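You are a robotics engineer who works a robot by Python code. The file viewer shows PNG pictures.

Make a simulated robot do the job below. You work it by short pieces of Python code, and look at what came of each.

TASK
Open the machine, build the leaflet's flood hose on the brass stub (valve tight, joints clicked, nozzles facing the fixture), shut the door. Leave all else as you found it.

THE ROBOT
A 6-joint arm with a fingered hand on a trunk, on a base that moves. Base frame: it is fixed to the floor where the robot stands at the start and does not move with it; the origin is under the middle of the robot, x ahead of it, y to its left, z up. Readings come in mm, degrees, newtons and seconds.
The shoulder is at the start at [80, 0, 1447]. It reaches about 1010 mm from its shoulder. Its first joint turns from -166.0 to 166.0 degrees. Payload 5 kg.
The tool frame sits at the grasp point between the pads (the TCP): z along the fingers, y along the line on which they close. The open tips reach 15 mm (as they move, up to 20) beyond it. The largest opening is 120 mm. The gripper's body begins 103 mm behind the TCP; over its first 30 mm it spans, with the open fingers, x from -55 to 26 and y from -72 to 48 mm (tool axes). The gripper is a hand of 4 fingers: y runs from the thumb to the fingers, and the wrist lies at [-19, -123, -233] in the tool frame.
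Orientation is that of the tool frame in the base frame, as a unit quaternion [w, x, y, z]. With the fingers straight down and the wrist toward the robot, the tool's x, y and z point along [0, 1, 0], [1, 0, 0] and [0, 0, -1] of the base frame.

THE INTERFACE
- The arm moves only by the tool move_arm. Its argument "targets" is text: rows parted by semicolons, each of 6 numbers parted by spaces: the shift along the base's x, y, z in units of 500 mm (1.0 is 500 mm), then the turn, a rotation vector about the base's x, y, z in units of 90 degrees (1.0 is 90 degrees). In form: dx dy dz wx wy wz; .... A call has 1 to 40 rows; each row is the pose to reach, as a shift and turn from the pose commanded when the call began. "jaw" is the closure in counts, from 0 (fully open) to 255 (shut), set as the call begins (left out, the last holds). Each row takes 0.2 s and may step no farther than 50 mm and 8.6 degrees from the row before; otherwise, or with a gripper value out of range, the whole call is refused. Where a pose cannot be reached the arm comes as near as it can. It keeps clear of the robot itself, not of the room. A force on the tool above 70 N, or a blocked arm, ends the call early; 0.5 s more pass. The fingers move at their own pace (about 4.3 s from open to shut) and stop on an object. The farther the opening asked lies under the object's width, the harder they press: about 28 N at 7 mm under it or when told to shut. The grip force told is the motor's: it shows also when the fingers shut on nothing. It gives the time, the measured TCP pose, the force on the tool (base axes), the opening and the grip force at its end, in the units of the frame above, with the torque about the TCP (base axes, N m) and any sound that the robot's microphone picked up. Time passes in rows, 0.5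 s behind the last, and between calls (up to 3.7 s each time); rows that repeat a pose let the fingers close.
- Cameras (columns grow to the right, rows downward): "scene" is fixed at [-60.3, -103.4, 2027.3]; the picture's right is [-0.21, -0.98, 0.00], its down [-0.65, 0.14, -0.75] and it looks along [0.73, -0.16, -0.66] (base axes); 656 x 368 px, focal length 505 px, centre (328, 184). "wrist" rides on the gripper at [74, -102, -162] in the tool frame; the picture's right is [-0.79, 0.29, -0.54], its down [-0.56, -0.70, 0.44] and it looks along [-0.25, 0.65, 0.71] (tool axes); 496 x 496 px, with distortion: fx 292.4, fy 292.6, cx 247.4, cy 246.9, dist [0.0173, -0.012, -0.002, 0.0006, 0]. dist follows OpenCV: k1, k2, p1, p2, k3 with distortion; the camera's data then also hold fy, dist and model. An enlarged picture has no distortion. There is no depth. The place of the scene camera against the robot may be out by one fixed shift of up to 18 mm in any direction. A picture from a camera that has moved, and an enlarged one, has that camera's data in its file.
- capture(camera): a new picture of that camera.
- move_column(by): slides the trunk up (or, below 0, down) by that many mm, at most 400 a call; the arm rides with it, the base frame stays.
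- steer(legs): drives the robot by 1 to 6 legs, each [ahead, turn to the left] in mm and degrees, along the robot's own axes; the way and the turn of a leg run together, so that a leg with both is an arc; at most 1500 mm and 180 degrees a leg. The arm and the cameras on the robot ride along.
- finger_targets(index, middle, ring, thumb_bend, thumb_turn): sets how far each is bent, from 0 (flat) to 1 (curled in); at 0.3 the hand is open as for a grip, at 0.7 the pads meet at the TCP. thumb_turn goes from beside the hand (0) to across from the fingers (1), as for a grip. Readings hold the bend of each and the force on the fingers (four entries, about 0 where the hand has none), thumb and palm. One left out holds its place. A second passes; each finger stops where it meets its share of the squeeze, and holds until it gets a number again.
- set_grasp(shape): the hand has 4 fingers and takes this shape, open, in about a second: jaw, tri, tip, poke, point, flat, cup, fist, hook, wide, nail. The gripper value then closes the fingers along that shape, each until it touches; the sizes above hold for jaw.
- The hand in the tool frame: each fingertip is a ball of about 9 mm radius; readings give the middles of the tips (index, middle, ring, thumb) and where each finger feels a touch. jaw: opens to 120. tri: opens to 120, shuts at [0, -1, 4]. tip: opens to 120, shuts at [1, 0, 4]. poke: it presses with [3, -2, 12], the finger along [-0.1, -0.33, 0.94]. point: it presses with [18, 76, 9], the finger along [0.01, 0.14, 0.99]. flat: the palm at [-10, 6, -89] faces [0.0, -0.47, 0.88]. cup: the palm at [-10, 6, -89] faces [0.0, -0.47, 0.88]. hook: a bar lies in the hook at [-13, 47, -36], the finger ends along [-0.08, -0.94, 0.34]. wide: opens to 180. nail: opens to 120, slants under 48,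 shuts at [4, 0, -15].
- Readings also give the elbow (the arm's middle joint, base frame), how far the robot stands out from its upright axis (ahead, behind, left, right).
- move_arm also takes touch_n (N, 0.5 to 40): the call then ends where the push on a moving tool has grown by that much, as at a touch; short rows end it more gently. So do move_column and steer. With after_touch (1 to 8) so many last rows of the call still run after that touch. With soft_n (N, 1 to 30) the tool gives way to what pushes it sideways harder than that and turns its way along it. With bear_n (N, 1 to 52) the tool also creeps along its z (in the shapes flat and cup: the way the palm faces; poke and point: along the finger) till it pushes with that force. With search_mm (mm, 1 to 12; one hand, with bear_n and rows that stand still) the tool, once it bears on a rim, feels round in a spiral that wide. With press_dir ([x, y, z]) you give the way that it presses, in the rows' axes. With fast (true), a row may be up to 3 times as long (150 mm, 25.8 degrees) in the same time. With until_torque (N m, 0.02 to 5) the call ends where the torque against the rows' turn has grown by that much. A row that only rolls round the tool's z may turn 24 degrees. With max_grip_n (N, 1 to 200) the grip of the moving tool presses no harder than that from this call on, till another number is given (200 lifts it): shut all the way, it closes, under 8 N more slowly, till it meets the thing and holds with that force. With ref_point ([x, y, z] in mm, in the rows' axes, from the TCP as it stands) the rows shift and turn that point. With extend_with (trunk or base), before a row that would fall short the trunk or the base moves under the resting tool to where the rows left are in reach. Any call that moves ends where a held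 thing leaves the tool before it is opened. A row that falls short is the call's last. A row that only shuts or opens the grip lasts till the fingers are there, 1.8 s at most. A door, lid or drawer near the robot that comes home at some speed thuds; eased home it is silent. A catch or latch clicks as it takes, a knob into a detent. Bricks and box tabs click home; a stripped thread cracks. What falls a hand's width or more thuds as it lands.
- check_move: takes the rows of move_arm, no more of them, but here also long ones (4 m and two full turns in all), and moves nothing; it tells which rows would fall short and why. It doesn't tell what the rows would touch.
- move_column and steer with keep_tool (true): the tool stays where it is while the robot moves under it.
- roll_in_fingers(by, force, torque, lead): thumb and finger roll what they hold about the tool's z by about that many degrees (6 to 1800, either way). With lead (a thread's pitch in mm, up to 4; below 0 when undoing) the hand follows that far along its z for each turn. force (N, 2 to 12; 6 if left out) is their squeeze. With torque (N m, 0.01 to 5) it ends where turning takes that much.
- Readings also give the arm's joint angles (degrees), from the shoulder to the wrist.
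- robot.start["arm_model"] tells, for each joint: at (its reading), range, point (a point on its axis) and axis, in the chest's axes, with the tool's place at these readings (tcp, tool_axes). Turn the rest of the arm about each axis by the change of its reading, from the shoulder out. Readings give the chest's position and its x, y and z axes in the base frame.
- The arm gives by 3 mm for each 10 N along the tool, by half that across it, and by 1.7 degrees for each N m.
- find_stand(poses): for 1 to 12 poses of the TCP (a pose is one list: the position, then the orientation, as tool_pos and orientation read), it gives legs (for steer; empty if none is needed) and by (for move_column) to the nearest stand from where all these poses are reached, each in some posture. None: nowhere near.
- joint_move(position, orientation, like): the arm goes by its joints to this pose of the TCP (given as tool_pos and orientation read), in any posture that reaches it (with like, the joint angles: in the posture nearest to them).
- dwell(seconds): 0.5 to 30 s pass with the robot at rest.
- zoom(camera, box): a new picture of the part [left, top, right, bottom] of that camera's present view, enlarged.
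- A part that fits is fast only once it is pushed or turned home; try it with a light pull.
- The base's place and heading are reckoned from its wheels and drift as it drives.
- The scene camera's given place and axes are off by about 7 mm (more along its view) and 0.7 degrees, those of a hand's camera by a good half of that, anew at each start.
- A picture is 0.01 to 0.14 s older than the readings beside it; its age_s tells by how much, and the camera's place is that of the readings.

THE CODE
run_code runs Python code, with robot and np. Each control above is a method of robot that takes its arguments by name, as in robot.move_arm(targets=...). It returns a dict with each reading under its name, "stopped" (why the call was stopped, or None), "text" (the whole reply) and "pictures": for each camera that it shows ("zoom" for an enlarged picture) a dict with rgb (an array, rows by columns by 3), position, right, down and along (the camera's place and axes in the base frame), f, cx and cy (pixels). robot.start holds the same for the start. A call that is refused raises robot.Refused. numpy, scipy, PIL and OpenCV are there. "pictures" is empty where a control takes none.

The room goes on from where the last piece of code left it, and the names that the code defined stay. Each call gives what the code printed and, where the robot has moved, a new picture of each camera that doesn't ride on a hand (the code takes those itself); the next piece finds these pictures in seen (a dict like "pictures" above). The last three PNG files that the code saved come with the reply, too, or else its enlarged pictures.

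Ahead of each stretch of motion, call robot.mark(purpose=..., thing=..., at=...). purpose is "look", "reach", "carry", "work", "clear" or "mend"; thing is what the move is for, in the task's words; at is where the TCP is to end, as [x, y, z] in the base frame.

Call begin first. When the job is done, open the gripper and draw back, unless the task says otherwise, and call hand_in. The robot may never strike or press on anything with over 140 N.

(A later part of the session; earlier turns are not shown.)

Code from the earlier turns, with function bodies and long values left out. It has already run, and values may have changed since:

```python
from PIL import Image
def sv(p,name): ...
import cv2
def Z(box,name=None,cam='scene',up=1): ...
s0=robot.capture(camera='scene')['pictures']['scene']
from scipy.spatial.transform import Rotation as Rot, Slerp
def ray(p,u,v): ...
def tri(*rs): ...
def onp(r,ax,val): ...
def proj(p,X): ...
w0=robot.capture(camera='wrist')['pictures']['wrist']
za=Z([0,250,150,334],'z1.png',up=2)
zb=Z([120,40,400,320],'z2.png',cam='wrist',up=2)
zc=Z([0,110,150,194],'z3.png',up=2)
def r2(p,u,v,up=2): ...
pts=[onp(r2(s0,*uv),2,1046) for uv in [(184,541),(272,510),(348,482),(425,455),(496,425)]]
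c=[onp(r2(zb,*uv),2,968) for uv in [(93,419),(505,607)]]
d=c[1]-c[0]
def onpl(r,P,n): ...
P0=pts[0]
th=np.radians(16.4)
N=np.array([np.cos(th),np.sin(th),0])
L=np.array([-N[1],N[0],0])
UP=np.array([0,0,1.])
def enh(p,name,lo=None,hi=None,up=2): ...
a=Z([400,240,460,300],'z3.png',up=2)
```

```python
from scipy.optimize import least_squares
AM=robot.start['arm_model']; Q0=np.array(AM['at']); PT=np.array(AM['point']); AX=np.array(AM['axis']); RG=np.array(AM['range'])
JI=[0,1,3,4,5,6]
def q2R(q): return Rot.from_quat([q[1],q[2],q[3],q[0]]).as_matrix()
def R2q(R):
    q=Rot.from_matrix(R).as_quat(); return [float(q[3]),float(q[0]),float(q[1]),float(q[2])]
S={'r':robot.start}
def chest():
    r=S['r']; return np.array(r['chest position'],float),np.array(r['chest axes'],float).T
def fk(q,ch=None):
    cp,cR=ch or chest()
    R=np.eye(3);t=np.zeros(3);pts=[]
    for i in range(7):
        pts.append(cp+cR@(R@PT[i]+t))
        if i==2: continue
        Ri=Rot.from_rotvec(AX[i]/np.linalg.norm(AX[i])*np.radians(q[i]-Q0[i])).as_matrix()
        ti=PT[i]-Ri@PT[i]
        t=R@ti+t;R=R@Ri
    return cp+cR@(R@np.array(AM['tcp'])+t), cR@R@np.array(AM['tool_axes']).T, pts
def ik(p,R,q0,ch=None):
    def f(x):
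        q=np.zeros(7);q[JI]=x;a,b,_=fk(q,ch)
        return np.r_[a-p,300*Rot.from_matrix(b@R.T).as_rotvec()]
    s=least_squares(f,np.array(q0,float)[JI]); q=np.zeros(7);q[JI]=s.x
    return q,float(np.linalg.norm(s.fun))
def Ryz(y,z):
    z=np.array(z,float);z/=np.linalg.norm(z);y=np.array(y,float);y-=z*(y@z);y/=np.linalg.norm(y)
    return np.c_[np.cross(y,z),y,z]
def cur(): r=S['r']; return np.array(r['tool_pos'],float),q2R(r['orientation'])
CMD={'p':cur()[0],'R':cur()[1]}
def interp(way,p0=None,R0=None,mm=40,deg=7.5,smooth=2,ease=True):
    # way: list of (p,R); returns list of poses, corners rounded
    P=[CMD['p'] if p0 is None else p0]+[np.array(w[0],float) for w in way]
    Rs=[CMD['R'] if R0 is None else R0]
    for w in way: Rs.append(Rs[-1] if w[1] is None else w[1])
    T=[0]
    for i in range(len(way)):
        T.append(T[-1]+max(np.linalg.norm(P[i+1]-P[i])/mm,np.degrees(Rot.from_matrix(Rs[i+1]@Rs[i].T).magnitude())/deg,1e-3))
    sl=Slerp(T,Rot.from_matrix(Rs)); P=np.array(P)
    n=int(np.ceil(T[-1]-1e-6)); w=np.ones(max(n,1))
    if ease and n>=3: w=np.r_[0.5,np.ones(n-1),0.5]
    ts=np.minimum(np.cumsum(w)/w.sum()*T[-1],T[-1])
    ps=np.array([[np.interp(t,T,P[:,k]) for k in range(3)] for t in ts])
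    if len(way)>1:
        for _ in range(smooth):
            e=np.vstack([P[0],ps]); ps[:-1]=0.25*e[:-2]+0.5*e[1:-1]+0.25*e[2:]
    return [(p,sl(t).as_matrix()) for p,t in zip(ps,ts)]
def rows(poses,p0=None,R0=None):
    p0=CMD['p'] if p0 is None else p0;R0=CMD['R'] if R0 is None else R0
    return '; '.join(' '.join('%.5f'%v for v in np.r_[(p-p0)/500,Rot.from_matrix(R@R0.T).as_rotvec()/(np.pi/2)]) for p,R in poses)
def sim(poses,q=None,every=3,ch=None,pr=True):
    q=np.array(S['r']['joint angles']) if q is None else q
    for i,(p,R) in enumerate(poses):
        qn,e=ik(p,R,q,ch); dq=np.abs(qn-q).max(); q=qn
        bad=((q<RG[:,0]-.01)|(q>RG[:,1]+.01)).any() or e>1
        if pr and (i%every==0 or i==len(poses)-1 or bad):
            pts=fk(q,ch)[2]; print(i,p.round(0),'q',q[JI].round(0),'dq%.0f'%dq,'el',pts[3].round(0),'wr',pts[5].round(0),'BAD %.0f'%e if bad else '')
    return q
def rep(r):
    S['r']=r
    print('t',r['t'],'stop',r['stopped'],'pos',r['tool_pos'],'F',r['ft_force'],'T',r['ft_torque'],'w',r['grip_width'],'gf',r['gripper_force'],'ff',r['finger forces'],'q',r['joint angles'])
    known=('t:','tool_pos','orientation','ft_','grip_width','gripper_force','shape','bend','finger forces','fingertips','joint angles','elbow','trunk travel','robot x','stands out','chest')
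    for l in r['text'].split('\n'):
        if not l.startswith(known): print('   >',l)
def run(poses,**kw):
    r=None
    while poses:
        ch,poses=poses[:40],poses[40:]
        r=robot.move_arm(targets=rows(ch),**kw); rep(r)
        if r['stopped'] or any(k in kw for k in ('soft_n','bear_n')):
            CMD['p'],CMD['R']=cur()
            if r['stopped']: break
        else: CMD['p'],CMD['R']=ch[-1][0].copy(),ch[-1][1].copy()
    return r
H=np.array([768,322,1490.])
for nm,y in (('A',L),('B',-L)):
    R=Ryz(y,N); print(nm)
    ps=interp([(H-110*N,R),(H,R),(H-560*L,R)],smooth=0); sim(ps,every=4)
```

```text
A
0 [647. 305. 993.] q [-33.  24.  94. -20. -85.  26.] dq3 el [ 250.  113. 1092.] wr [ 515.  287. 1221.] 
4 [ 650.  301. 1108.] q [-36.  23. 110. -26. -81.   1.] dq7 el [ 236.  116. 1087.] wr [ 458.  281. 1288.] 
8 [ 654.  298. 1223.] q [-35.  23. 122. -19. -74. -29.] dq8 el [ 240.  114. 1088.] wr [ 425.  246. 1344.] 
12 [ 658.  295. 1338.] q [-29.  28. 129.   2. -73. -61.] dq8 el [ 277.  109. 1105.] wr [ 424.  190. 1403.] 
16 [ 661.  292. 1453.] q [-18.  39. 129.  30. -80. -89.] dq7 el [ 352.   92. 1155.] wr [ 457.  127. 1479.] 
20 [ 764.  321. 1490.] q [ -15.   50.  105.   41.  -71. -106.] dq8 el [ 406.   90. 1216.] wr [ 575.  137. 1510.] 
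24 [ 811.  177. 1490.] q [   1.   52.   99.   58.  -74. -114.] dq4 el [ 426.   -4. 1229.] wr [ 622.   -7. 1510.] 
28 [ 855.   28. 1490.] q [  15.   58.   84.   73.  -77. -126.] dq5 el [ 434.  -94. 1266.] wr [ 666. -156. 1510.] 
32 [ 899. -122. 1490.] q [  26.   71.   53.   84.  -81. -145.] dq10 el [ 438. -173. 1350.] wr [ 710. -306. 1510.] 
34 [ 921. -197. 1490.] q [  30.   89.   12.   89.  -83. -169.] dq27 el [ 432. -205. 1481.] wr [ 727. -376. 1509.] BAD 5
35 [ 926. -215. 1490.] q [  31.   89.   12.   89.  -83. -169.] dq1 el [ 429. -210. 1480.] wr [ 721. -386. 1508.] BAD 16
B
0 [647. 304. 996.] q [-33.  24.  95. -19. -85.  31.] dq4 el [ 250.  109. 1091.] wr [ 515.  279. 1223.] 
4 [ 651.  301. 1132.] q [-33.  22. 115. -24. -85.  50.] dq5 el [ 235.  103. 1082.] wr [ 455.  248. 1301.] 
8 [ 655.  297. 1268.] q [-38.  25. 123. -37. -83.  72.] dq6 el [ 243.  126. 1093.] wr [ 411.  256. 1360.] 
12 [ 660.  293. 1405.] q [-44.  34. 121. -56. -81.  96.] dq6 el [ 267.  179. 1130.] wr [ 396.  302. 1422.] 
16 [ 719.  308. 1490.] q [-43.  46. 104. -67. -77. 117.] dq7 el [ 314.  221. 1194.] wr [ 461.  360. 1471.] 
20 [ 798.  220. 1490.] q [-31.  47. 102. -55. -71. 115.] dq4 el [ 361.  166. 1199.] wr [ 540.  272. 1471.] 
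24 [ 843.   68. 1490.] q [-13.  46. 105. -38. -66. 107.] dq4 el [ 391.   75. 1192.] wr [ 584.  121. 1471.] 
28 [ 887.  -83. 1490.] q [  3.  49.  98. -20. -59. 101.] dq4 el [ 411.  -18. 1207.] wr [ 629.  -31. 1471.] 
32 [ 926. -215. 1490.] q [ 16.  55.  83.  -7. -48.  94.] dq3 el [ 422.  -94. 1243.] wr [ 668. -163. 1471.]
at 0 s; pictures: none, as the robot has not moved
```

```python
RH=Ryz(-L,N)
robot.mark(purpose='reach',thing='door handle',at=H.tolist())
r=run(interp([(H-100*N,RH)]),jaw=70)
def W(name='w.png',up=2):
    p=robot.capture(camera='wrist')['pictures']['wrist']
    Image.fromarray(cv2.resize(p['rgb'],None,fx=up,fy=up,interpolation=cv2.INTER_CUBIC)).save(name); return p
w1=W(); print(r['fingertips'])
```

```text
t 4.3 stop None pos [672.9, 293.3, 1489.5] F [-0.3, -0.8, -0.3] T [0.0, -0.02, 0.0] w 84.6 gf 0.1 ff [0.0, 0.0, 0.0, 0.1, 0.0, 0.1] q [-45.9, 42.6, 0.0, 112.9, -68.2, -80.3, 112.4]
   > joints allow a turn about the tool's z of: [60.0, -80.0]
[[8.3, 51.6, 5.0], [-13.5, 51.8, 5.7], [-35.6, 52.9, 0.3], [0.0, -53.3, 3.2]]
at 4 s; pictures: scene, w.png
```

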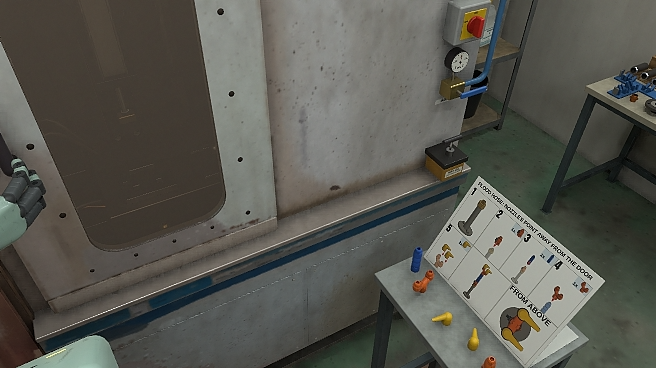

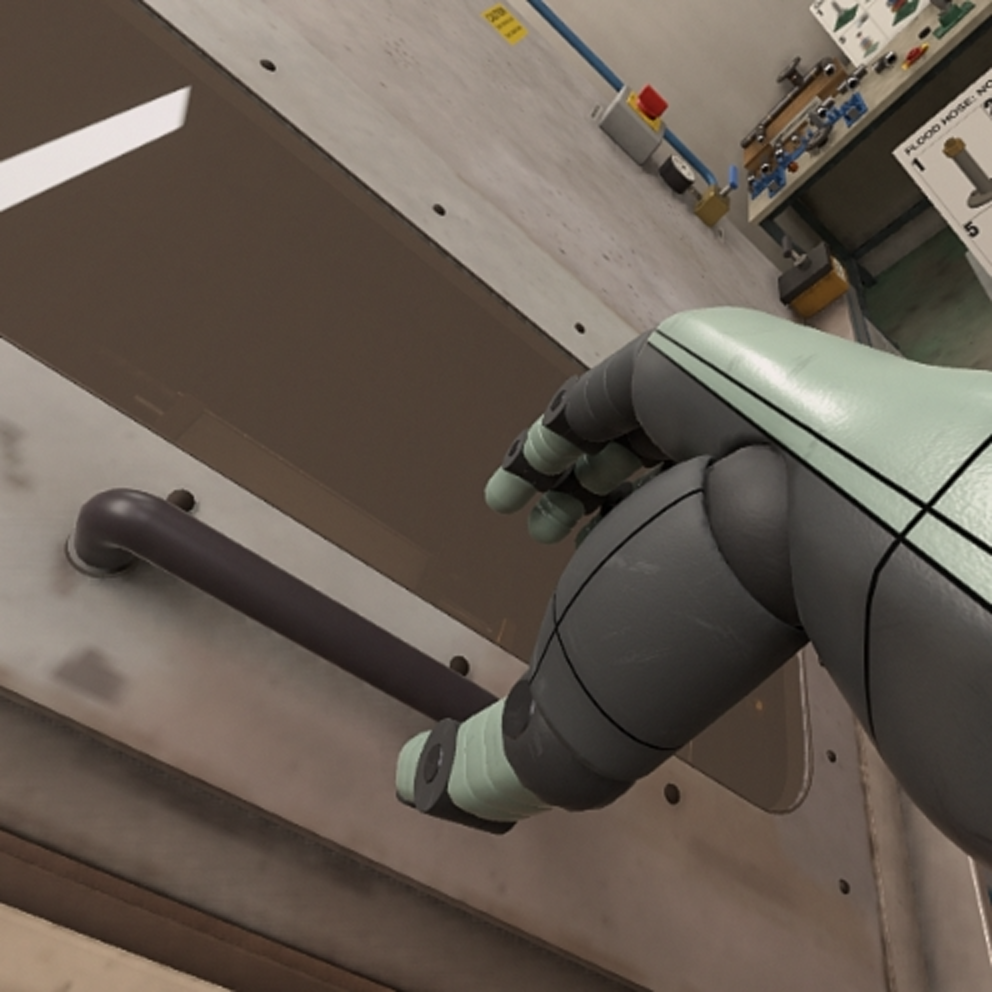

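```python
def xy2(ra,rb):
    A=np.c_[ra[1][:2],-rb[1][:2]];t=np.linalg.solve(A,(rb[0]-ra[0])[:2]);return ra[0]+t[0]*ra[1],rb[0]+t[1]*rb[1]
for uv in [(200,555),(330,631),(440,695)]:
    print(xy2(r2(zc,60,440),r2(w1,*uv)))
print('edges',xy2(r2(zc,60,440),r2(w1,346,604)),xy2(r2(zc,60,440),r2(w1,315,655)))
print('bl3',tri(r2(zc,265,321),r2(w1,459,665)))
print('bl2',tri(r2(s0,125,430),r2(w1,672,793)))
print('b1',tri(r2(za,807,181),r2(w1,844,887)),tri(r2(zb,815,323),r2(w1,844,887)))
print('r3',tri(r2(s0,441,23),r2(w1,267,65)))
print('r2',tri(r2(s0,462,187),r2(w1,439,210)))
print('r1',tri(r2(s0,480,318),r2(w1,580,328)))
print('stub',tri(r2(s0,330,452),r2(w1,759,706)))
print('leaf',tri(r2(s0,958,352),r2(w1,893,152)))
a=Z([225,0,285,40],'z1.png',cam='wrist')
a=Z([0,140,110,230],'z2.png',up=2)
p,R=cur()
print([ (proj(a,p+R@np.array(t))*2).round(0) for t in S['r']['fingertips']])
```

```text
(array([ 757.31,  316.31, 1452.89]), array([ 757.31,  316.31, 1585.16]))
(array([ 757.14,  316.22, 1453.01]), array([ 757.14,  316.22, 1522.64]))
(array([ 756.68,  315.98, 1453.33]), array([ 756.68,  315.98, 1463.09]))
edges (array([ 737.14,  305.95, 1467.06]), array([ 737.14,  305.95, 1525.96])) (array([ 777.2 ,  326.51, 1438.92]), array([ 777.2 ,  326.51, 1519.61]))
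bl3 (array([ 807.83,  291.12, 1441.97]), [0.1, 0.1])
bl2 (array([ 803.23,  290.16, 1269.78]), [5.0, 5.0])
b1 (array([ 811.56,  283.97, 1079.38]), [10.3, 10.3]) (array([ 858.52,  279.05, 1032.22]), [5.7, 5.7])
r3 (array([ 839.82,  -53.02, 1713.79]), [68.3, 68.3])
r2 (array([ 840.87,  -58.18, 1559.2 ]), [70.6, 70.6])
r1 (array([ 848.81,  -67.29, 1400.37]), [72.3, 72.3])
stub (array([ 970.87,  131.66, 1034.23]), [8.2, 8.2])
leaf (array([ 883.6 , -723.58, 1140.37]), [13.3, 13.3])
[array([255., 142.]), array([297., 222.]), array([345., 315.]), array([-306.,  342.])]
at 4 s; pictures: z1.png, z2.png
```

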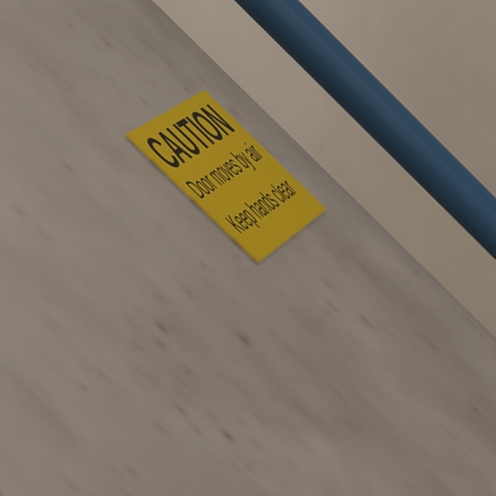

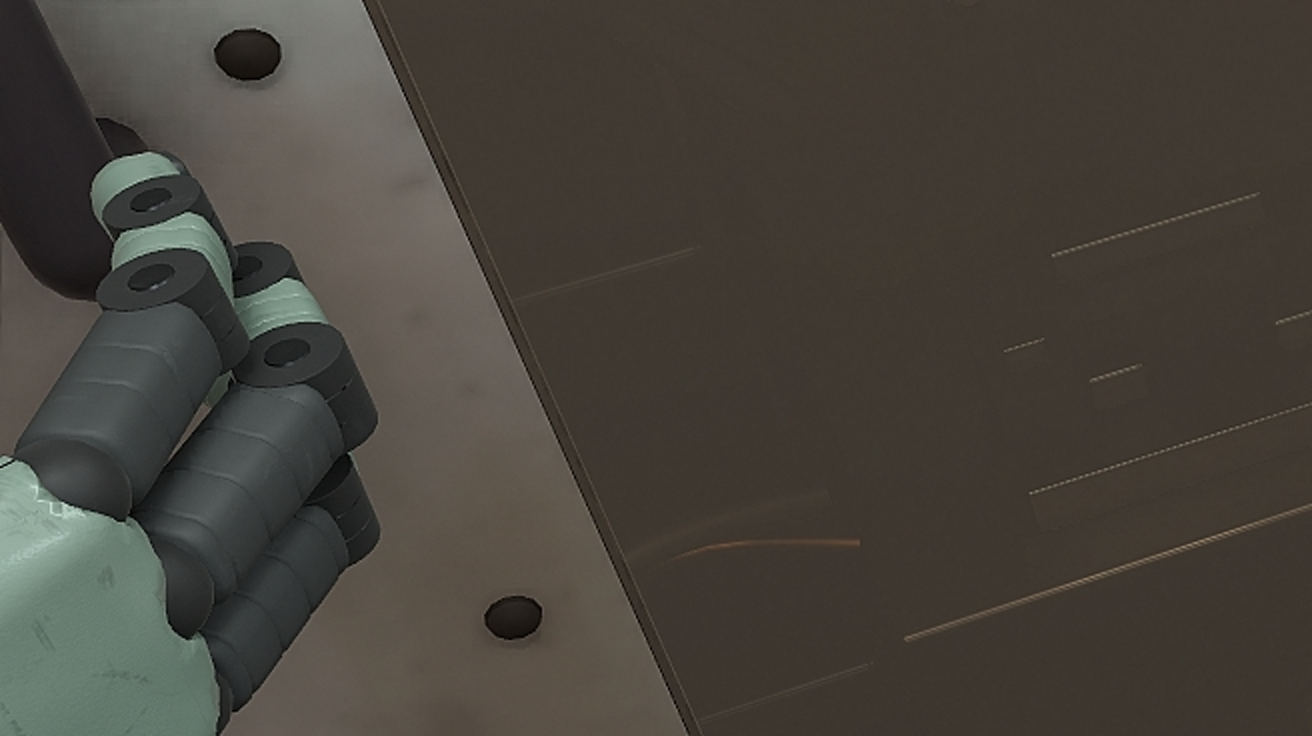

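```python
a=Z([420,0,520,56],'z1.png',up=2)
a=Z([420,45,520,110],'z2.png',up=2)
a=Z([400,130,500,186],'z3.png',up=2)
```

```text
at 4 s; pictures: z1.png, z2.png, z3.png
```

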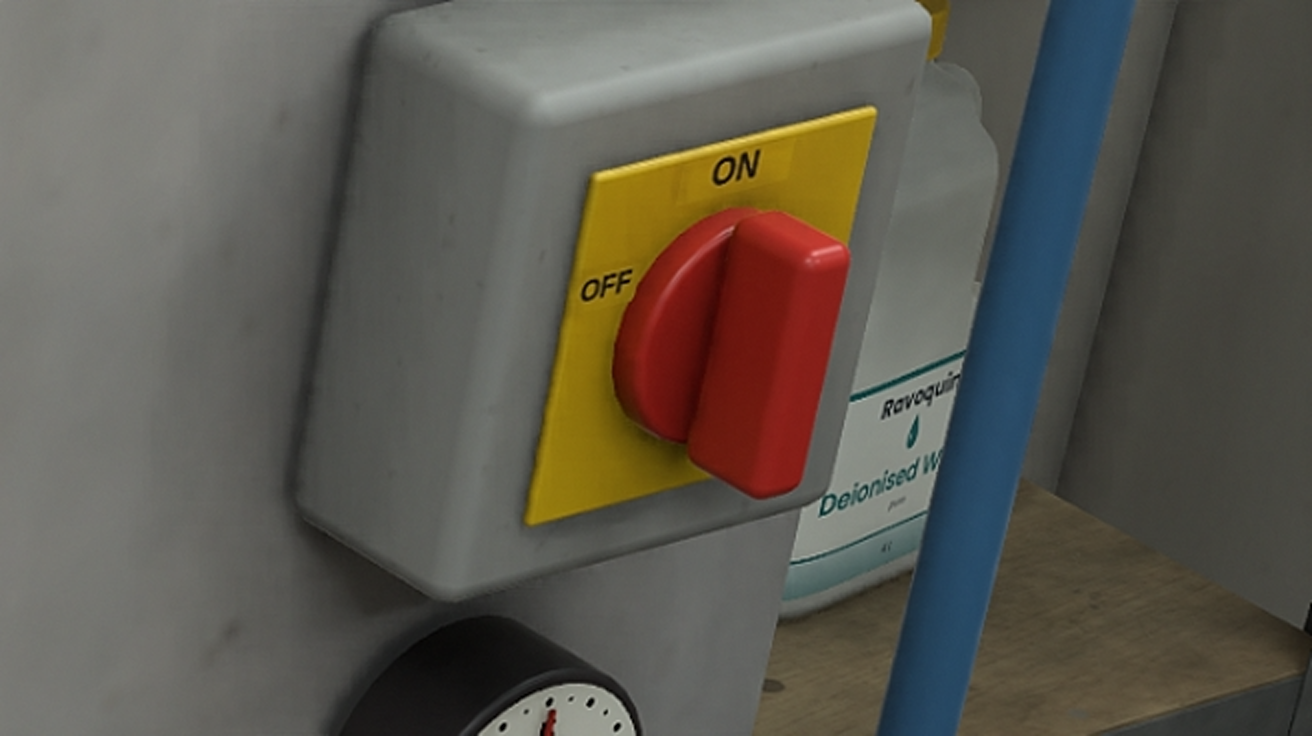

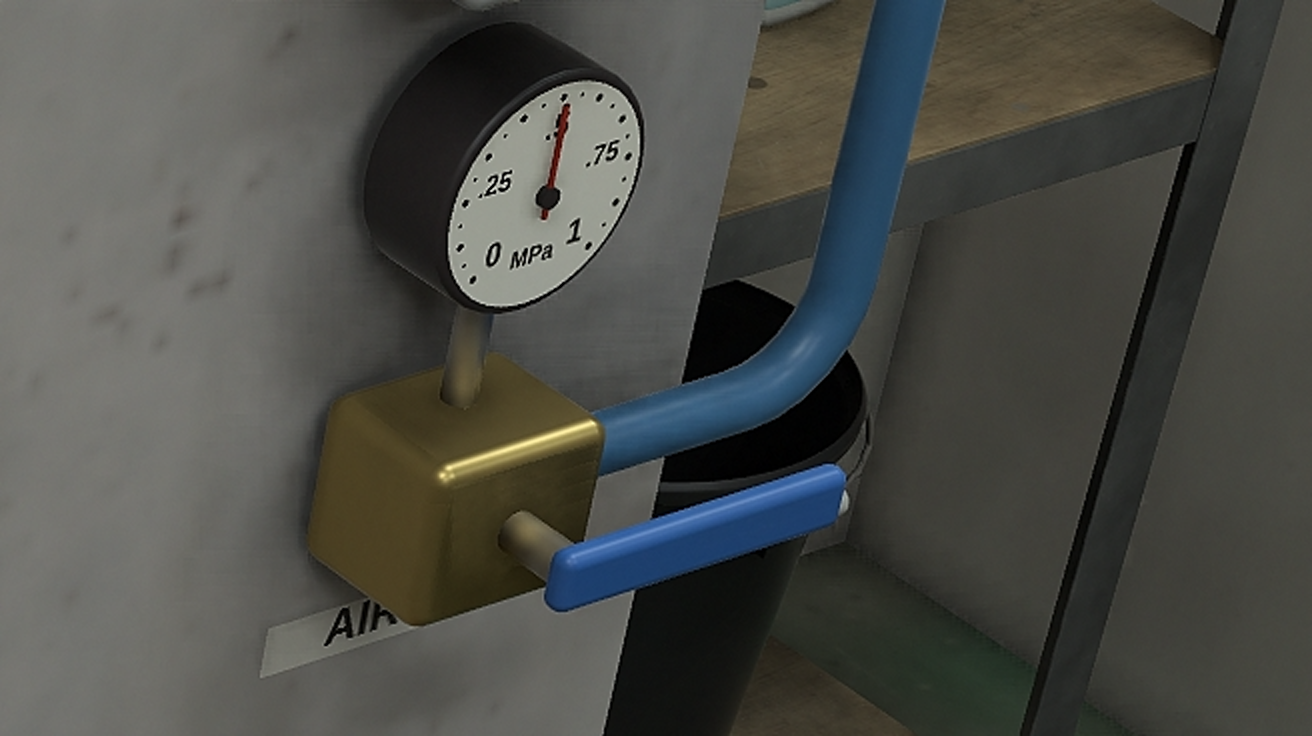

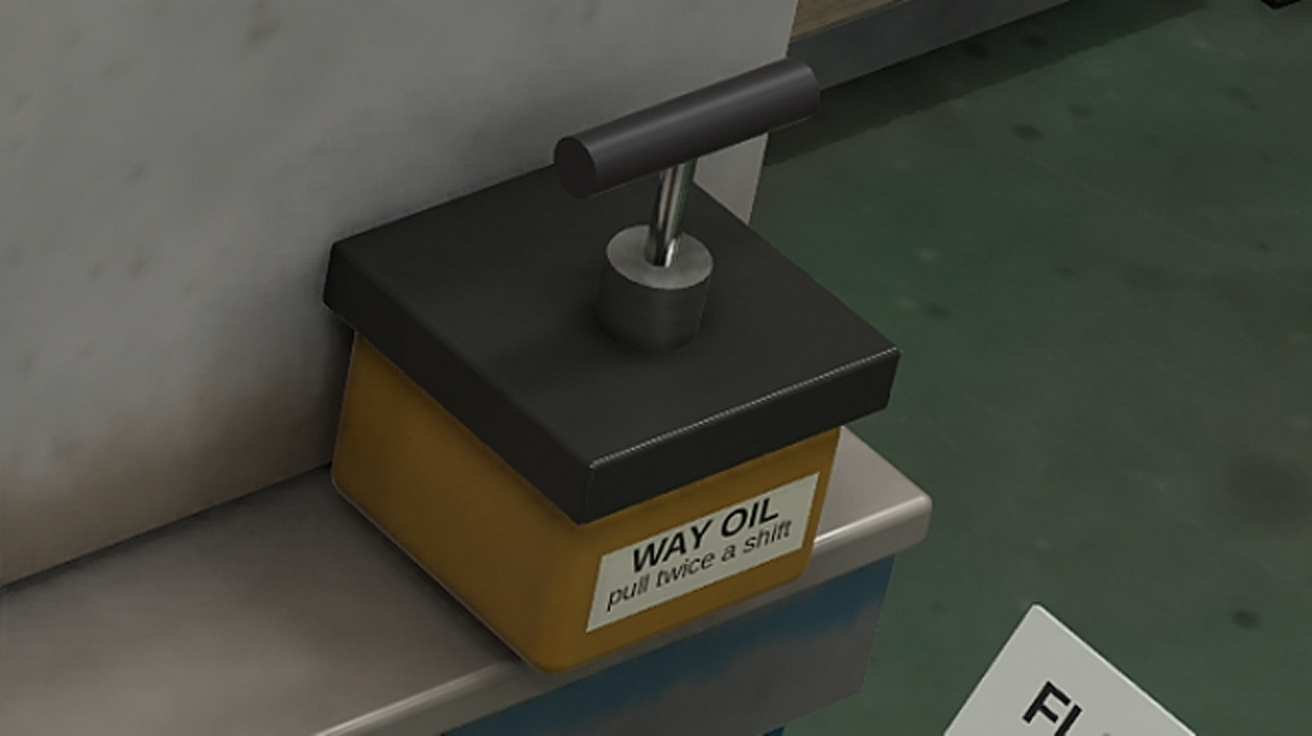

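```python
e=xy2(r2(za,124,506),r2(zb,86,232)); print('cab edge',e,e[0]@N,e[0]@L,'door',P0@N)
e=xy2(r2(za,124,506),r2(w1,200,908)); print('cab edge',e,e[0]@N,e[0]@L)
o,d=r2(w1,100,945); print(o,d,o@N,o@L,d@N,d@L)
def Rz(a): return Rot.from_euler('z',a,degrees=True).as_matrix()
for p,a in (([560,400,1480],55),([540,430,1480],52)):
    R=Rz(a)@RH; p=np.array(p,float); print('cam',p+R@np.array([74,-102,-162]),'fing N',(p+R@np.array([0,70,0]))@N)
    ps=interp([(p,R)]); sim(ps); print(robot.check_move(targets=rows(ps))['text'])
```

```text
cab edge (array([ 724.76,  439.72, 1079.96]), array([724.76, 439.72, 999.87])) 819.4212974137254 217.20255350701942 door 880.5818458536246
cab edge (array([ 661.26,  395.8 , 1156.58]), array([ 661.26,  395.8 , 1528.73])) 746.1094246518794 192.99039030197056
[ 486.7  345.9 1563.9] [ 0.94  0.34 -0.11] 564.5600213305969 194.41111674797793 0.9924678563205784 0.05982195063663453
cam [ 411.66  279.   1554.  ] fing N 707.4930515798121
0 [ 665.  300. 1489.] q [-46.  42. 115. -65. -80. 110.] dq3 el [ 289.  218. 1171.] wr [ 404.  337. 1470.] 
3 [ 623.  340. 1486.] q [-45.  37. 128. -42. -79. 100.] dq8 el [ 278.  196. 1147.] wr [ 366.  283. 1466.] 
6 [ 581.  380. 1482.] q [-40.  35. 134. -16. -80.  93.] dq9 el [ 284.  171. 1135.] wr [ 361.  236. 1462.] 
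8 [ 560.  400. 1480.] q [-37.  35. 135.  -3. -80.  90.] dq4 el [ 290.  159. 1133.] wr [ 369.  218. 1461.] 
every row is in reach
fingertips at the last pose, as now bent (base frame): [[611.0, 388.0, 1487.0], [611.0, 388.0, 1465.0], [610.0, 383.0, 1443.0], [511.0, 420.0, 1479.0]]
cam [ 385.53  316.92 1554.  ] fing N 694.5971254465385
0 [ 663.  303. 1489.] q [-46.  42. 116. -65. -80. 110.] dq3 el [ 288.  219. 1170.] wr [ 402.  339. 1470.] 
3 [ 606.  362. 1485.] q [-47.  37. 128. -43. -79. 100.] dq8 el [ 268.  205. 1146.] wr [ 351.  296. 1466.] 
6 [ 549.  420. 1481.] q [-45.  35. 134. -18. -79.  93.] dq9 el [ 266.  189. 1135.] wr [ 339.  262. 1461.] 
7 [ 540.  430. 1480.] q [-45.  35. 134. -14. -79.  93.] dq4 el [ 267.  186. 1134.] wr [ 340.  259. 1461.] 
every row is in reach
fingertips at the last pose, as now bent (base frame): [[590.0, 416.0, 1487.0], [590.0, 416.0, 1465.0], [589.0, 411.0, 1443.0], [492.0, 452.0, 1479.0]]
at 4 s; pictures: scene
```

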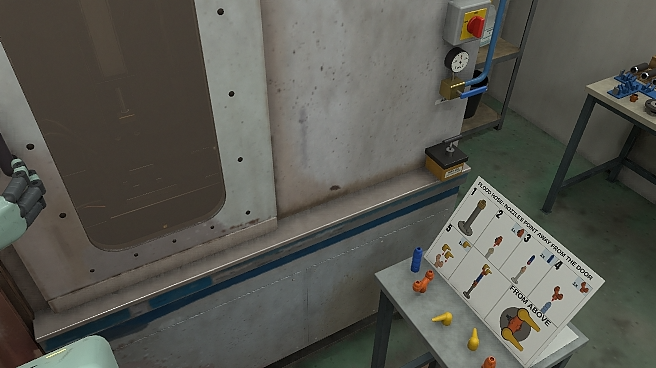

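```python
CP=np.array([74,-102,-162.]); CR=np.array([[-0.79,0.29,-0.54],[-0.56,-0.70,0.44],[-0.25,0.65,0.71]]).T
def camat(p,R):
    c=R@CR; return dict(position=p+R@CP,right=c[:,0],down=c[:,1],along=c[:,2],f=292.4,cx=247.4,cy=246.9)
def NLZ(n,l,z): return n*N+l*L+z*UP
def nlz(p): return np.array([p@N,p@L,p[2]])
R=Rot.from_rotvec(np.radians(22)*(Rz(20)@L)).as_matrix()@Rz(62)@RH
p=np.array([520,440,1400.])
c=camat(p,R); print(nlz(c['position']),nlz(p))
for l in (220,420,620): print([proj(c,NLZ(820,l,z)).round(0) for z in (1100,1300,1500,1700)])
ps=interp([(p,R)]); sim(ps); print(robot.check_move(targets=rows(ps))['text'])
robot.mark(purpose='look',thing='machine control panel',at=p.tolist())
r=run(ps); w2=W()
```

```text
[ 495.92  194.31 1539.28] [ 623.07  275.28 1400.  ]
[array([353., 263.]), array([287., 198.]), array([165.,  77.]), array([-143., -227.])]
[array([270., 328.]), array([190., 289.]), array([ 52., 221.]), array([-242.,   75.])]
[array([201., 383.]), array([113., 360.]), array([-30., 324.]), array([-301.,  255.])]
0 [ 664.  302. 1485.] q [-46.  42. 115. -65. -81. 110.] dq3 el [ 289.  219. 1171.] wr [ 402.  339. 1471.] 
3 [ 613.  351. 1455.] q [-47.  39. 128. -43. -89.  97.] dq7 el [ 276.  209. 1155.] wr [ 356.  294. 1477.] 
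6 [ 562.  399. 1425.] q [-44.  38. 133. -20. -98.  92.] dq8 el [ 282.  196. 1150.] wr [ 346.  258. 1480.] 
9 [ 520.  440. 1400.] q [ -41.   38.  133.    1. -103.   92.] dq4 el [ 292.  183. 1148.] wr [ 362.  243. 1478.] 
every row is in reach
fingertips at the last pose, as now bent (base frame): [[572.0, 435.0, 1392.0], [566.0, 430.0, 1371.0], [559.0, 420.0, 1352.0], [471.0, 455.0, 1411.0]]
t 6.8 stop None pos [519.7, 439.9, 1399.1] F [0.1, -0.1, -0.1] T [0.03, 0.01, 0.01] w 84.6 gf 0.2 ff [0.1, 0.0, 0.0, 0.1, 0.1, 0.0] q [-40.7, 37.1, 0.0, 133.2, 1.3, -102.4, 91.9]
   > joints allow a turn about the tool's z of: [10.0, -210.0]
at 7 s; pictures: scene, w.png
```

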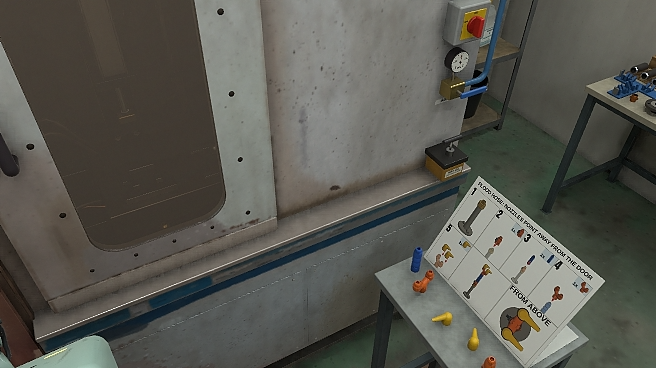

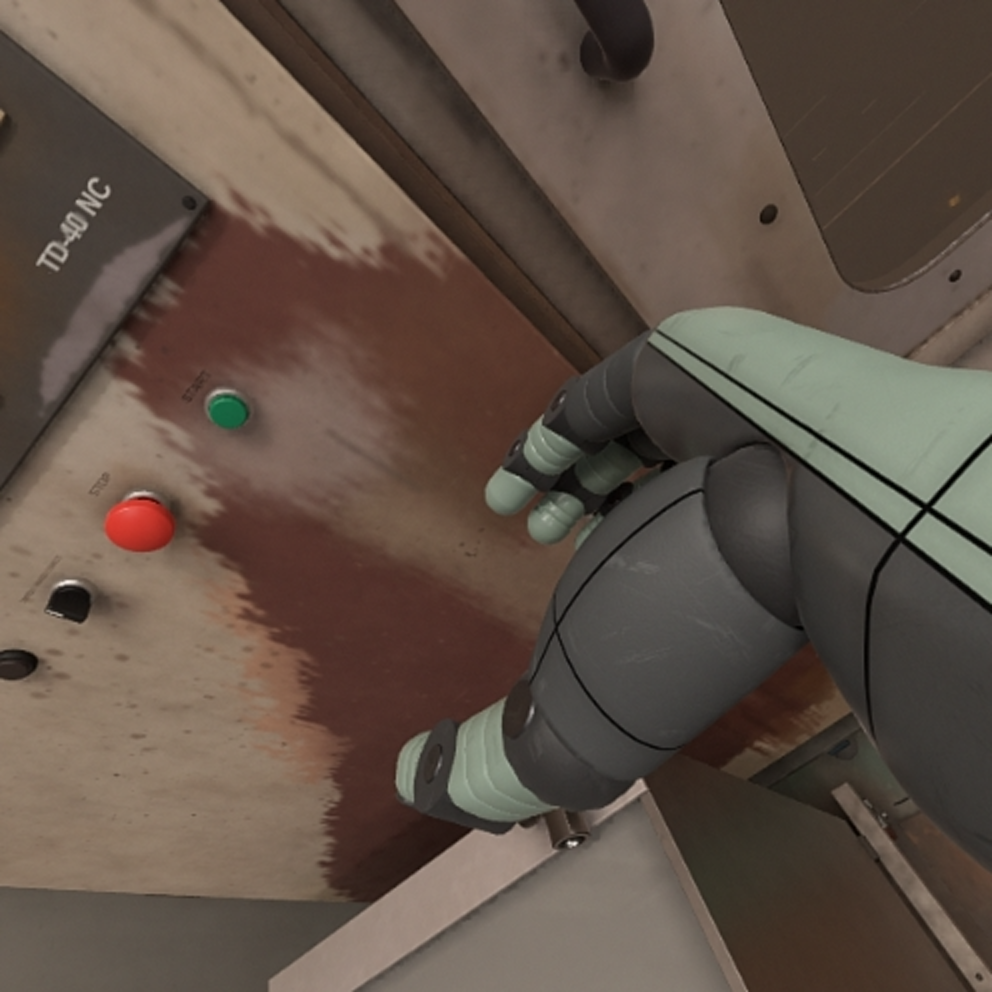

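```python
def rect(p,n,l0,l1,z0,z1,s=4):
    ls=np.arange(l1,l0,-1/s);zs=np.arange(z1,z0,-1/s)
    X=n*N+ls[None,:,None]*L+zs[:,None,None]*UP; v=X-p['position']
    z=v@p['along'];u=p['cx']+p['f']*(v@p['right'])/z;w=p['cy']+p['f']*(v@p['down'])/z
    return cv2.remap(p['rgb'],u.astype(np.float32),w.astype(np.float32),cv2.INTER_CUBIC)
pa=Z([0,270,83,353],'z1.png',cam='wrist',up=2)
pb=Z([0,170,180,350],'z2.png',cam='wrist',up=2)
Image.fromarray(rect(w2,820,200,800,1150,1650,2)).save('z3.png')
print('edge',[nlz(x) for x in xy2(r2(w2,400,200),r2(zb,86,232))],[nlz(x) for x in xy2(r2(w2,400,200),r2(za,124,506))])
for uv in [(228,410),(140,522),(70,600),(15,664)]: print(nlz(onpl(r2(w2,*uv),815*N,N)))
```

```text
edge [array([1026.33,  224.25, 1411.81]), array([1026.33,  224.25,  845.76])] [array([ 803.86,  212.06, 1465.04]), array([ 803.86,  212.06, 1096.23])]
[ 815.    361.39 1460.3 ]
[ 815.    458.62 1456.97]
[ 815.    539.12 1458.34]
[ 815.    612.06 1458.49]
at 7 s; pictures: z1.png, z2.png, z3.png
```

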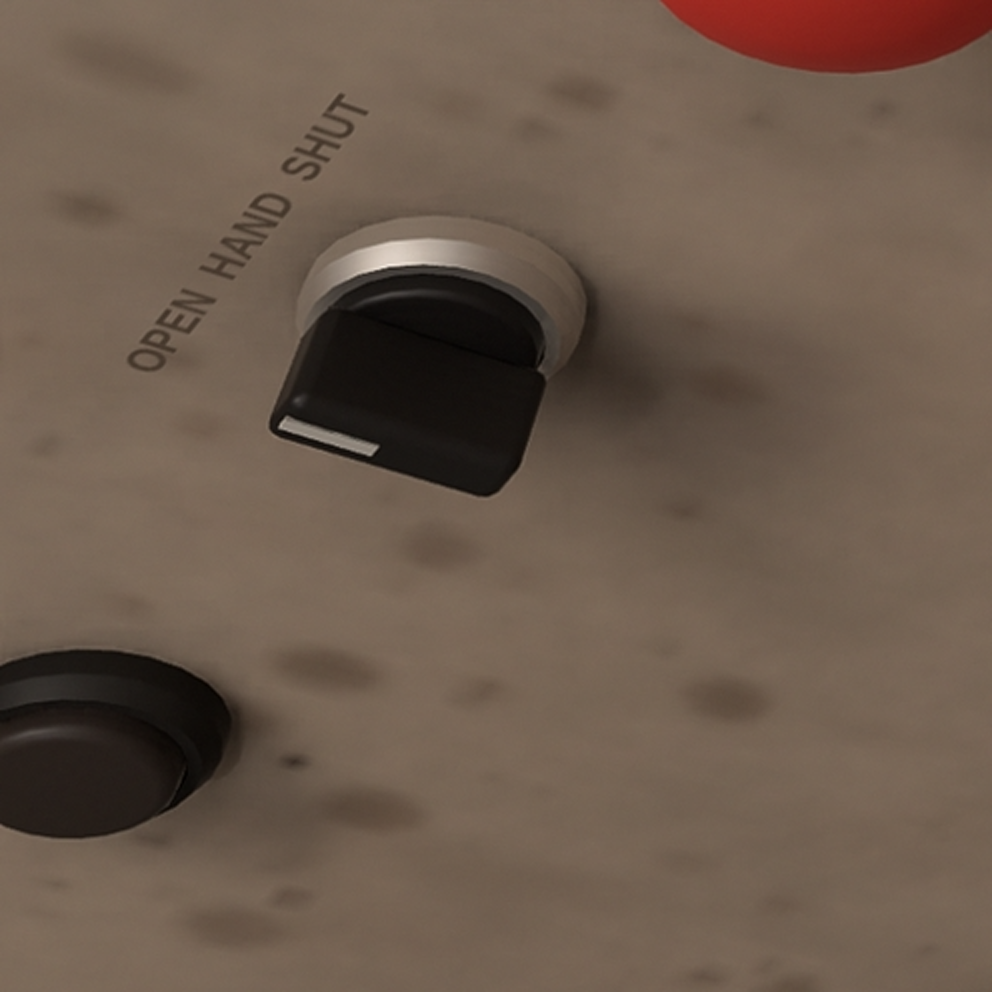

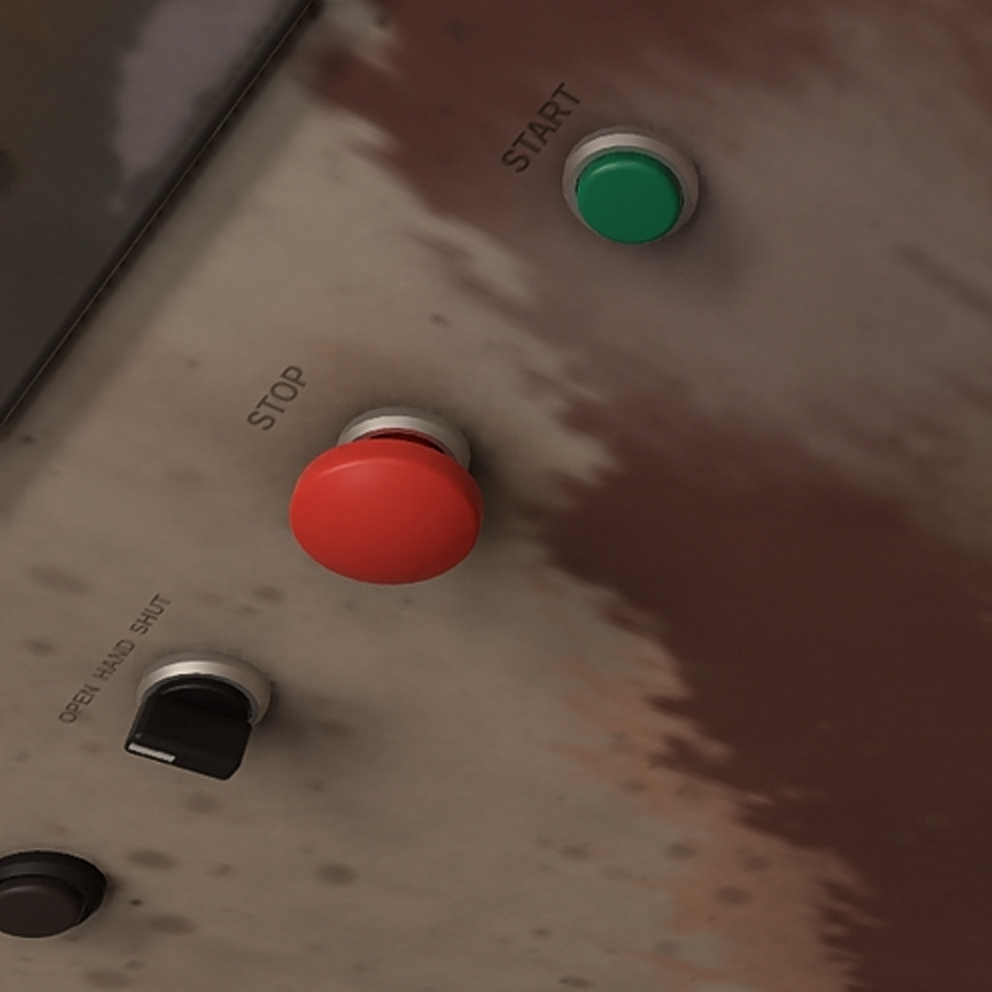

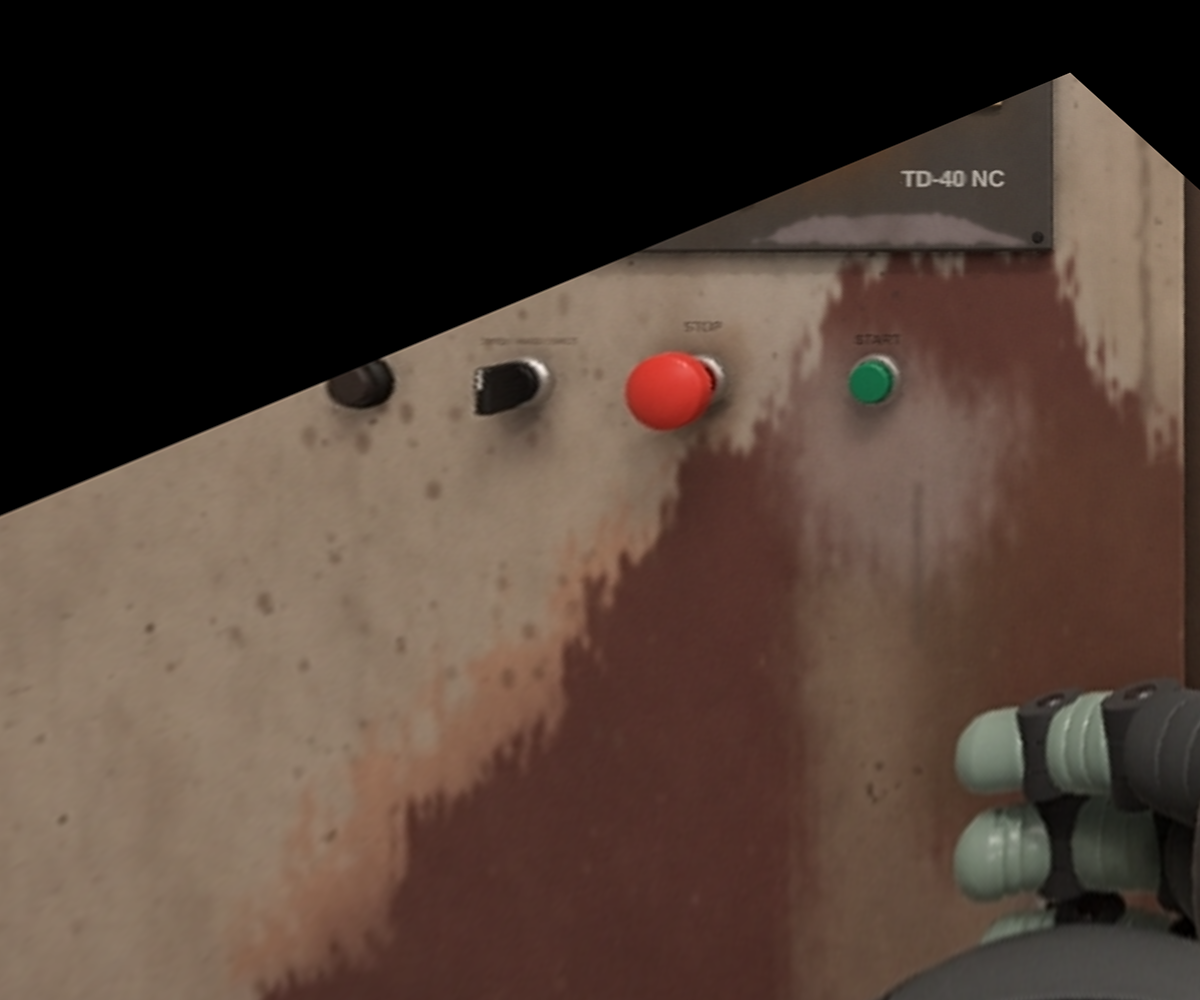

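```python
def iswrist(p): return abs(p['position'][2]-2027)>250 or p.get('cam')=='wrist'
def camM(p):
    M=np.c_[p['right'],p['down'],p['along']]; u,_,v=np.linalg.svd(M); return u@v
def nrm(p,u,v,up=2):
    u=u/up;v=v/up
    if 'dist' in p:
        K=np.array([[p['f'],0,p['cx']],[0,p['fy'],p['cy']],[0,0,1]])
        return cv2.undistortPoints(np.array([[[u,v]]],float),K,np.array(p['dist'],float))[0,0]
    return np.array([(u-p['cx'])/p['f'],(v-p['cy'])/p['f']])
for p in (w0,w1,w2,zb): p['cam']='wrist'
for p in (s0,za,zc): p['cam']='scene'
CAL={'scene':np.zeros(6),'wrist':np.zeros(6)}
def pose(p,cal=None):
    c=(cal or CAL)[p['cam']];M=camM(p)
    return p['position']+M@c[:3], M@Rot.from_rotvec(np.radians(c[3:])).as_matrix()
def cray(p,u,v,up=2):
    o,M=pose(p);d=M@np.r_[nrm(p,u,v,up),1];return o,d/np.linalg.norm(d)
def cproj(p,X,up=2):
    o,M=pose(p); q=dict(p);q.update(position=o,right=M[:,0],down=M[:,1],along=M[:,2]);return proj(q,X)*up
OBS={'b1':[(za,807,181),(zb,815,323),(w1,844,887),(w2,955,275)],
'bl2':[(s0,125,430),(w1,672,793),(w2,768,214)],'bl3':[(zc,265,321),(w1,459,665)],
'b2':[(za,1191,42),(w1,832,756)],
'leaf':[(s0,958,352),(w1,893,152)],'r3':[(s0,441,23),(w1,439,210)],'r2':[(s0,462,187),(w1,580,328)],
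'c1':[(za,408,446),(zb,378,226)],'c2':[(za,485,561),(zb,297,370)],'c3':[(za,298,547),(zb,174,238)]}
KNOWN=[]
def BA(pr=True):
    ks=list(OBS);X0=np.array([tri(*[cray(*o) for o in OBS[k]])[0] for k in ks])
    pre={k:[(o[0],nrm(*o)) for o in OBS[k]] for k in ks}
    def f(x,det=False):
        cal={'scene':x[:6],'wrist':x[6:12]};res=[x[:3]/10,x[3:6]/0.5,x[6:9]/3,x[9:12]/0.3]
        for k,X in zip(ks,x[12:].reshape(-1,3)):
            e=[]
            for p,n in pre[k]:
                o,M=pose(p,cal);v=M.T@(X-o);sg=np.sqrt((0.6/p['f'])**2+(0.002 if p['cam']=='wrist' else 0.0007)**2+(0.5/v[2])**2)
                res.append((v[:2]/v[2]-n)/sg);e.append(round(float(np.linalg.norm(v[:2]-n*v[2])),1))
            if det: print(k,X.round(1),nlz(X).round(1),e)
        for o_,X,sg in KNOWN:
            o,M=pose(o_[0],cal);v=M.T@(X-o);e=v[:2]-nrm(*o_)*v[2];res.append(e/sg)
            if det: print('known',o_[0]['cam'],e)
        return np.concatenate(res)
    s=least_squares(f,np.r_[CAL['scene'],CAL['wrist'],X0.ravel()],loss='soft_l1',f_scale=2)
    CAL['scene']=s.x[:6];CAL['wrist']=s.x[6:12]
    if pr: f(s.x,True); print(CAL)
    return dict(zip(ks,s.x[12:].reshape(-1,3)))
PTS=BA()
for uv in [(200,555),(330,631),(440,695)]:
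    x=xy2(cray(zc,60,440),cray(w1,*uv));print(x[1],nlz(x[1]))
x=xy2(cray(zc,60,440),cray(w2,612,5));print(x[1],nlz(x[1]))
x=tri(cray(s0,330,452),cray(w1,759,706),cray(w2,953,199));print(x,nlz(x[0]))
def Z(box,name=None,cam='scene',up=2):
    p=robot.zoom(camera=cam,box=[int(round(b)) for b in box])['pictures']['zoom'];p['cam']=cam
    if name: Image.fromarray(cv2.resize(p['rgb'],None,fx=up,fy=up,interpolation=cv2.INTER_CUBIC)).save(name)
    return p
def W(name='w.png',up=2,cam='wrist'):
    p=robot.capture(camera=cam)['pictures'][cam];p['cam']=cam
    if name: Image.fromarray(cv2.resize(p['rgb'],None,fx=up,fy=up,interpolation=cv2.INTER_CUBIC)).save(name)
    return p
```

```text
b1 [ 863.6  276.5 1024.9] [ 906.5   21.5 1024.9] [1.2, 0.6, 3.8, 117.3]
bl2 [ 867.2  289.  1218.7] [ 913.5   32.4 1218.7] [1.2, 3.0, 2.6]
bl3 [ 861.2  287.4 1417.9] [ 907.3   32.5 1417.9] [0.1, 0.3]
b2 [ 898.9  174.2 1022.6] [ 911.5  -86.7 1022.6] [0.2, 0.4]
leaf [ 931.5 -787.3 1110.9] [  671.3 -1018.3  1110.9] [0.8, 1.3]
r3 [ 987.3 -120.2 1616.3] [ 913.2 -394.  1616.3] [0.3, 0.4]
r2 [ 987.8 -120.7 1421.2] [ 913.5 -394.6 1421.2] [0.0, 0.0]
c1 [831.2 395.6 975.1] [909.1 144.8 975.1] [0.4, 0.2]
c2 [833.  393.9 915.8] [910.3 142.6 915.8] [0.2, 0.1]
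c3 [850.7 449.6 914.1] [943.  191.1 914.1] [0.4, 0.3]
{'scene': array([12.27, -7.71, -1.99,  0.68,  0.66, -0.63]), 'wrist': array([ 2.3 ,  5.51,  4.24, -0.3 , -0.32,  0.25])}
[ 808.84  314.63 1583.69] [ 864.77   73.46 1583.69]
[ 809.29  314.85 1510.11] [ 865.26   73.54 1510.11]
[ 809.36  314.88 1439.88] [ 865.34   73.56 1439.88]
[ 811.01  315.7  1423.12] [ 867.15   73.88 1423.12]
(array([1045.55,  115.37,  969.67]), [0.9, 3.0, 3.3]) [1035.59 -184.53  969.67]
at 7 s; pictures: none, as the robot has not moved
```

```python
def blob(p,u,v,rad,up=2):
    g=p['rgb'].astype(float).mean(2);u/=up;v/=up
    for _ in range(3):
        yy,xx=np.mgrid[:g.shape[0],:g.shape[1]];d=np.hypot(xx+.5-u,yy+.5-v)
        bg=np.median(g[(d>rad)&(d<rad*1.3)]);m=d<=rad;lo=np.percentile(g[m],8)
        w=np.clip(((bg-g)/(bg-lo)-0.25)/0.5,0,1)*m;u=((xx+.5)*w).sum()/w.sum();v=((yy+.5)*w).sum()/w.sum()
    return (p,u*up,v*up)
def zat(p,u,v,half,name=None,up=2):
    # zoom around display pixel (u,v) of full picture p; returns zoom and the pixel in it
    cam=p['cam'];Wd,Hd=(656,368) if cam=='scene' else (496,496);hh=half*Hd/Wd
    x=np.clip(u/2,half,Wd-half);y=np.clip(v/2,hh,Hd-hh)
    z=Z([x-half,y-hh,x+half,y+hh],name,cam,up);n=nrm(p,u,v)
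    return z,(z['cx']+z['f']*n[0])*2,(z['cy']+z['f']*n[1])*2
sb={k:blob(*zat(s0,*uv,55),30) for k,uv in dict(b1=(184,541),b2=(272,510),bl2=(125,430),bl3=(60,293),r2=(462,187),r3=(441,23)).items()}
OBS.update({'b1':[sb['b1'],blob(zb,815,323,14),blob(w1,844,887,6)],
'bl2':[sb['bl2'],blob(w1,672,793,8),blob(*zat(w2,768,214,60),30)],'bl3':[sb['bl3'],(w1,459.5,666)],
'b2':[sb['b2'],blob(w1,832,756,5),blob(*zat(w2,955,275,60),22)],
'r3':[sb['r3'],blob(w1,439,210,5)],'r2':[sb['r2'],blob(w1,580,328,5)]})
print(nrm(*OBS['bl2'][2]),nrm(*blob(w2,768,214,8)), nrm(*sb['bl2']),nrm(*blob(s0,125,430,6)))
PTS=BA()
x=xy2(cray(zc,60,440),cray(w1,330,631));print(x[1],nlz(x[1]))
x=xy2(cray(zc,60,440),cray(w2,612,5));print(x[1],nlz(x[1]))
def mark(p,Xs,name,up=2,rad=None):
    im=cv2.resize(p['rgb'],None,fx=up,fy=up,interpolation=cv2.INTER_CUBIC)
    for X in Xs:
        u=cproj(p,X,up);o,M=pose(p);rr=3 if rad is None else rad*p['f']*up/((X-o)@M[:,2])
        cv2.circle(im,(int(u[0]),int(u[1])),int(rr),(255,0,255),1,cv2.LINE_AA)
    Image.fromarray(im).save(name)
def tips():
    p,R=cur(); return [p+R@np.array(t) for t in S['r']['fingertips']]
zf=Z([220,205,310,295],cam='wrist'); mark(zf,tips(),'z1.png',rad=9); print([proj(zf,t)*2 for t in tips()],[cproj(zf,t) for t in tips()])
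```

```text
[ 0.46 -0.47] [ 0.46 -0.47] [-0.53  0.06] [-0.53  0.06]
b1 [ 855.4  280.9 1031. ] [ 900.    27.9 1031. ] [0.4, 0.1, 0.6]
bl2 [ 851.6  287.4 1230.2] [ 898.1   35.3 1230.2] [0.1, 0.5, 0.3]
bl3 [ 850.8  287.6 1422.3] [ 897.3   35.7 1422.3] [0.0, 0.0]
b2 [ 886.3  177.5 1032.4] [ 900.4  -80.  1032.4] [0.0, 0.3, 0.1]
leaf [ 913.5 -768.9 1117.9] [ 659.2 -995.6 1117.9] [0.2, 0.3]
r3 [ 974.5 -115.7 1615.5] [ 902.1 -386.1 1615.5] [0.1, 0.2]
r2 [ 974.9 -116.1 1422.7] [ 902.5 -386.7 1422.7] [0.1, 0.4]
c1 [822.3 397.3 984.3] [901.  148.9 984.3] [0.1, 0.1]
c2 [822.4 395.1 928.1] [900.5 146.8 928.1] [0.3, 0.2]
c3 [838.2 448.6 927.8] [930.8 193.7 927.8] [0.2, 0.1]
{'scene': array([ 6.73, -6.62,  1.35,  0.49,  0.61, -0.39]), 'wrist': array([ 0.24,  2.89,  0.8 , -0.23,  0.1 ,  0.38])}
[ 798.74  314.27 1513.71] [ 854.97   75.97 1513.71]
[ 795.12  312.47 1430.73] [ 851.     75.27 1430.73]
[array([386.4 , 486.62]), array([609.51, 650.09]), array([879.46, 768.87]), array([ -10.29, 1979.76])] [array([377.49, 433.22]), array([602.41, 596.69]), array([873.79, 714.32]), array([ -11.92, 1917.74])]
at 7 s; pictures: z1.png
```

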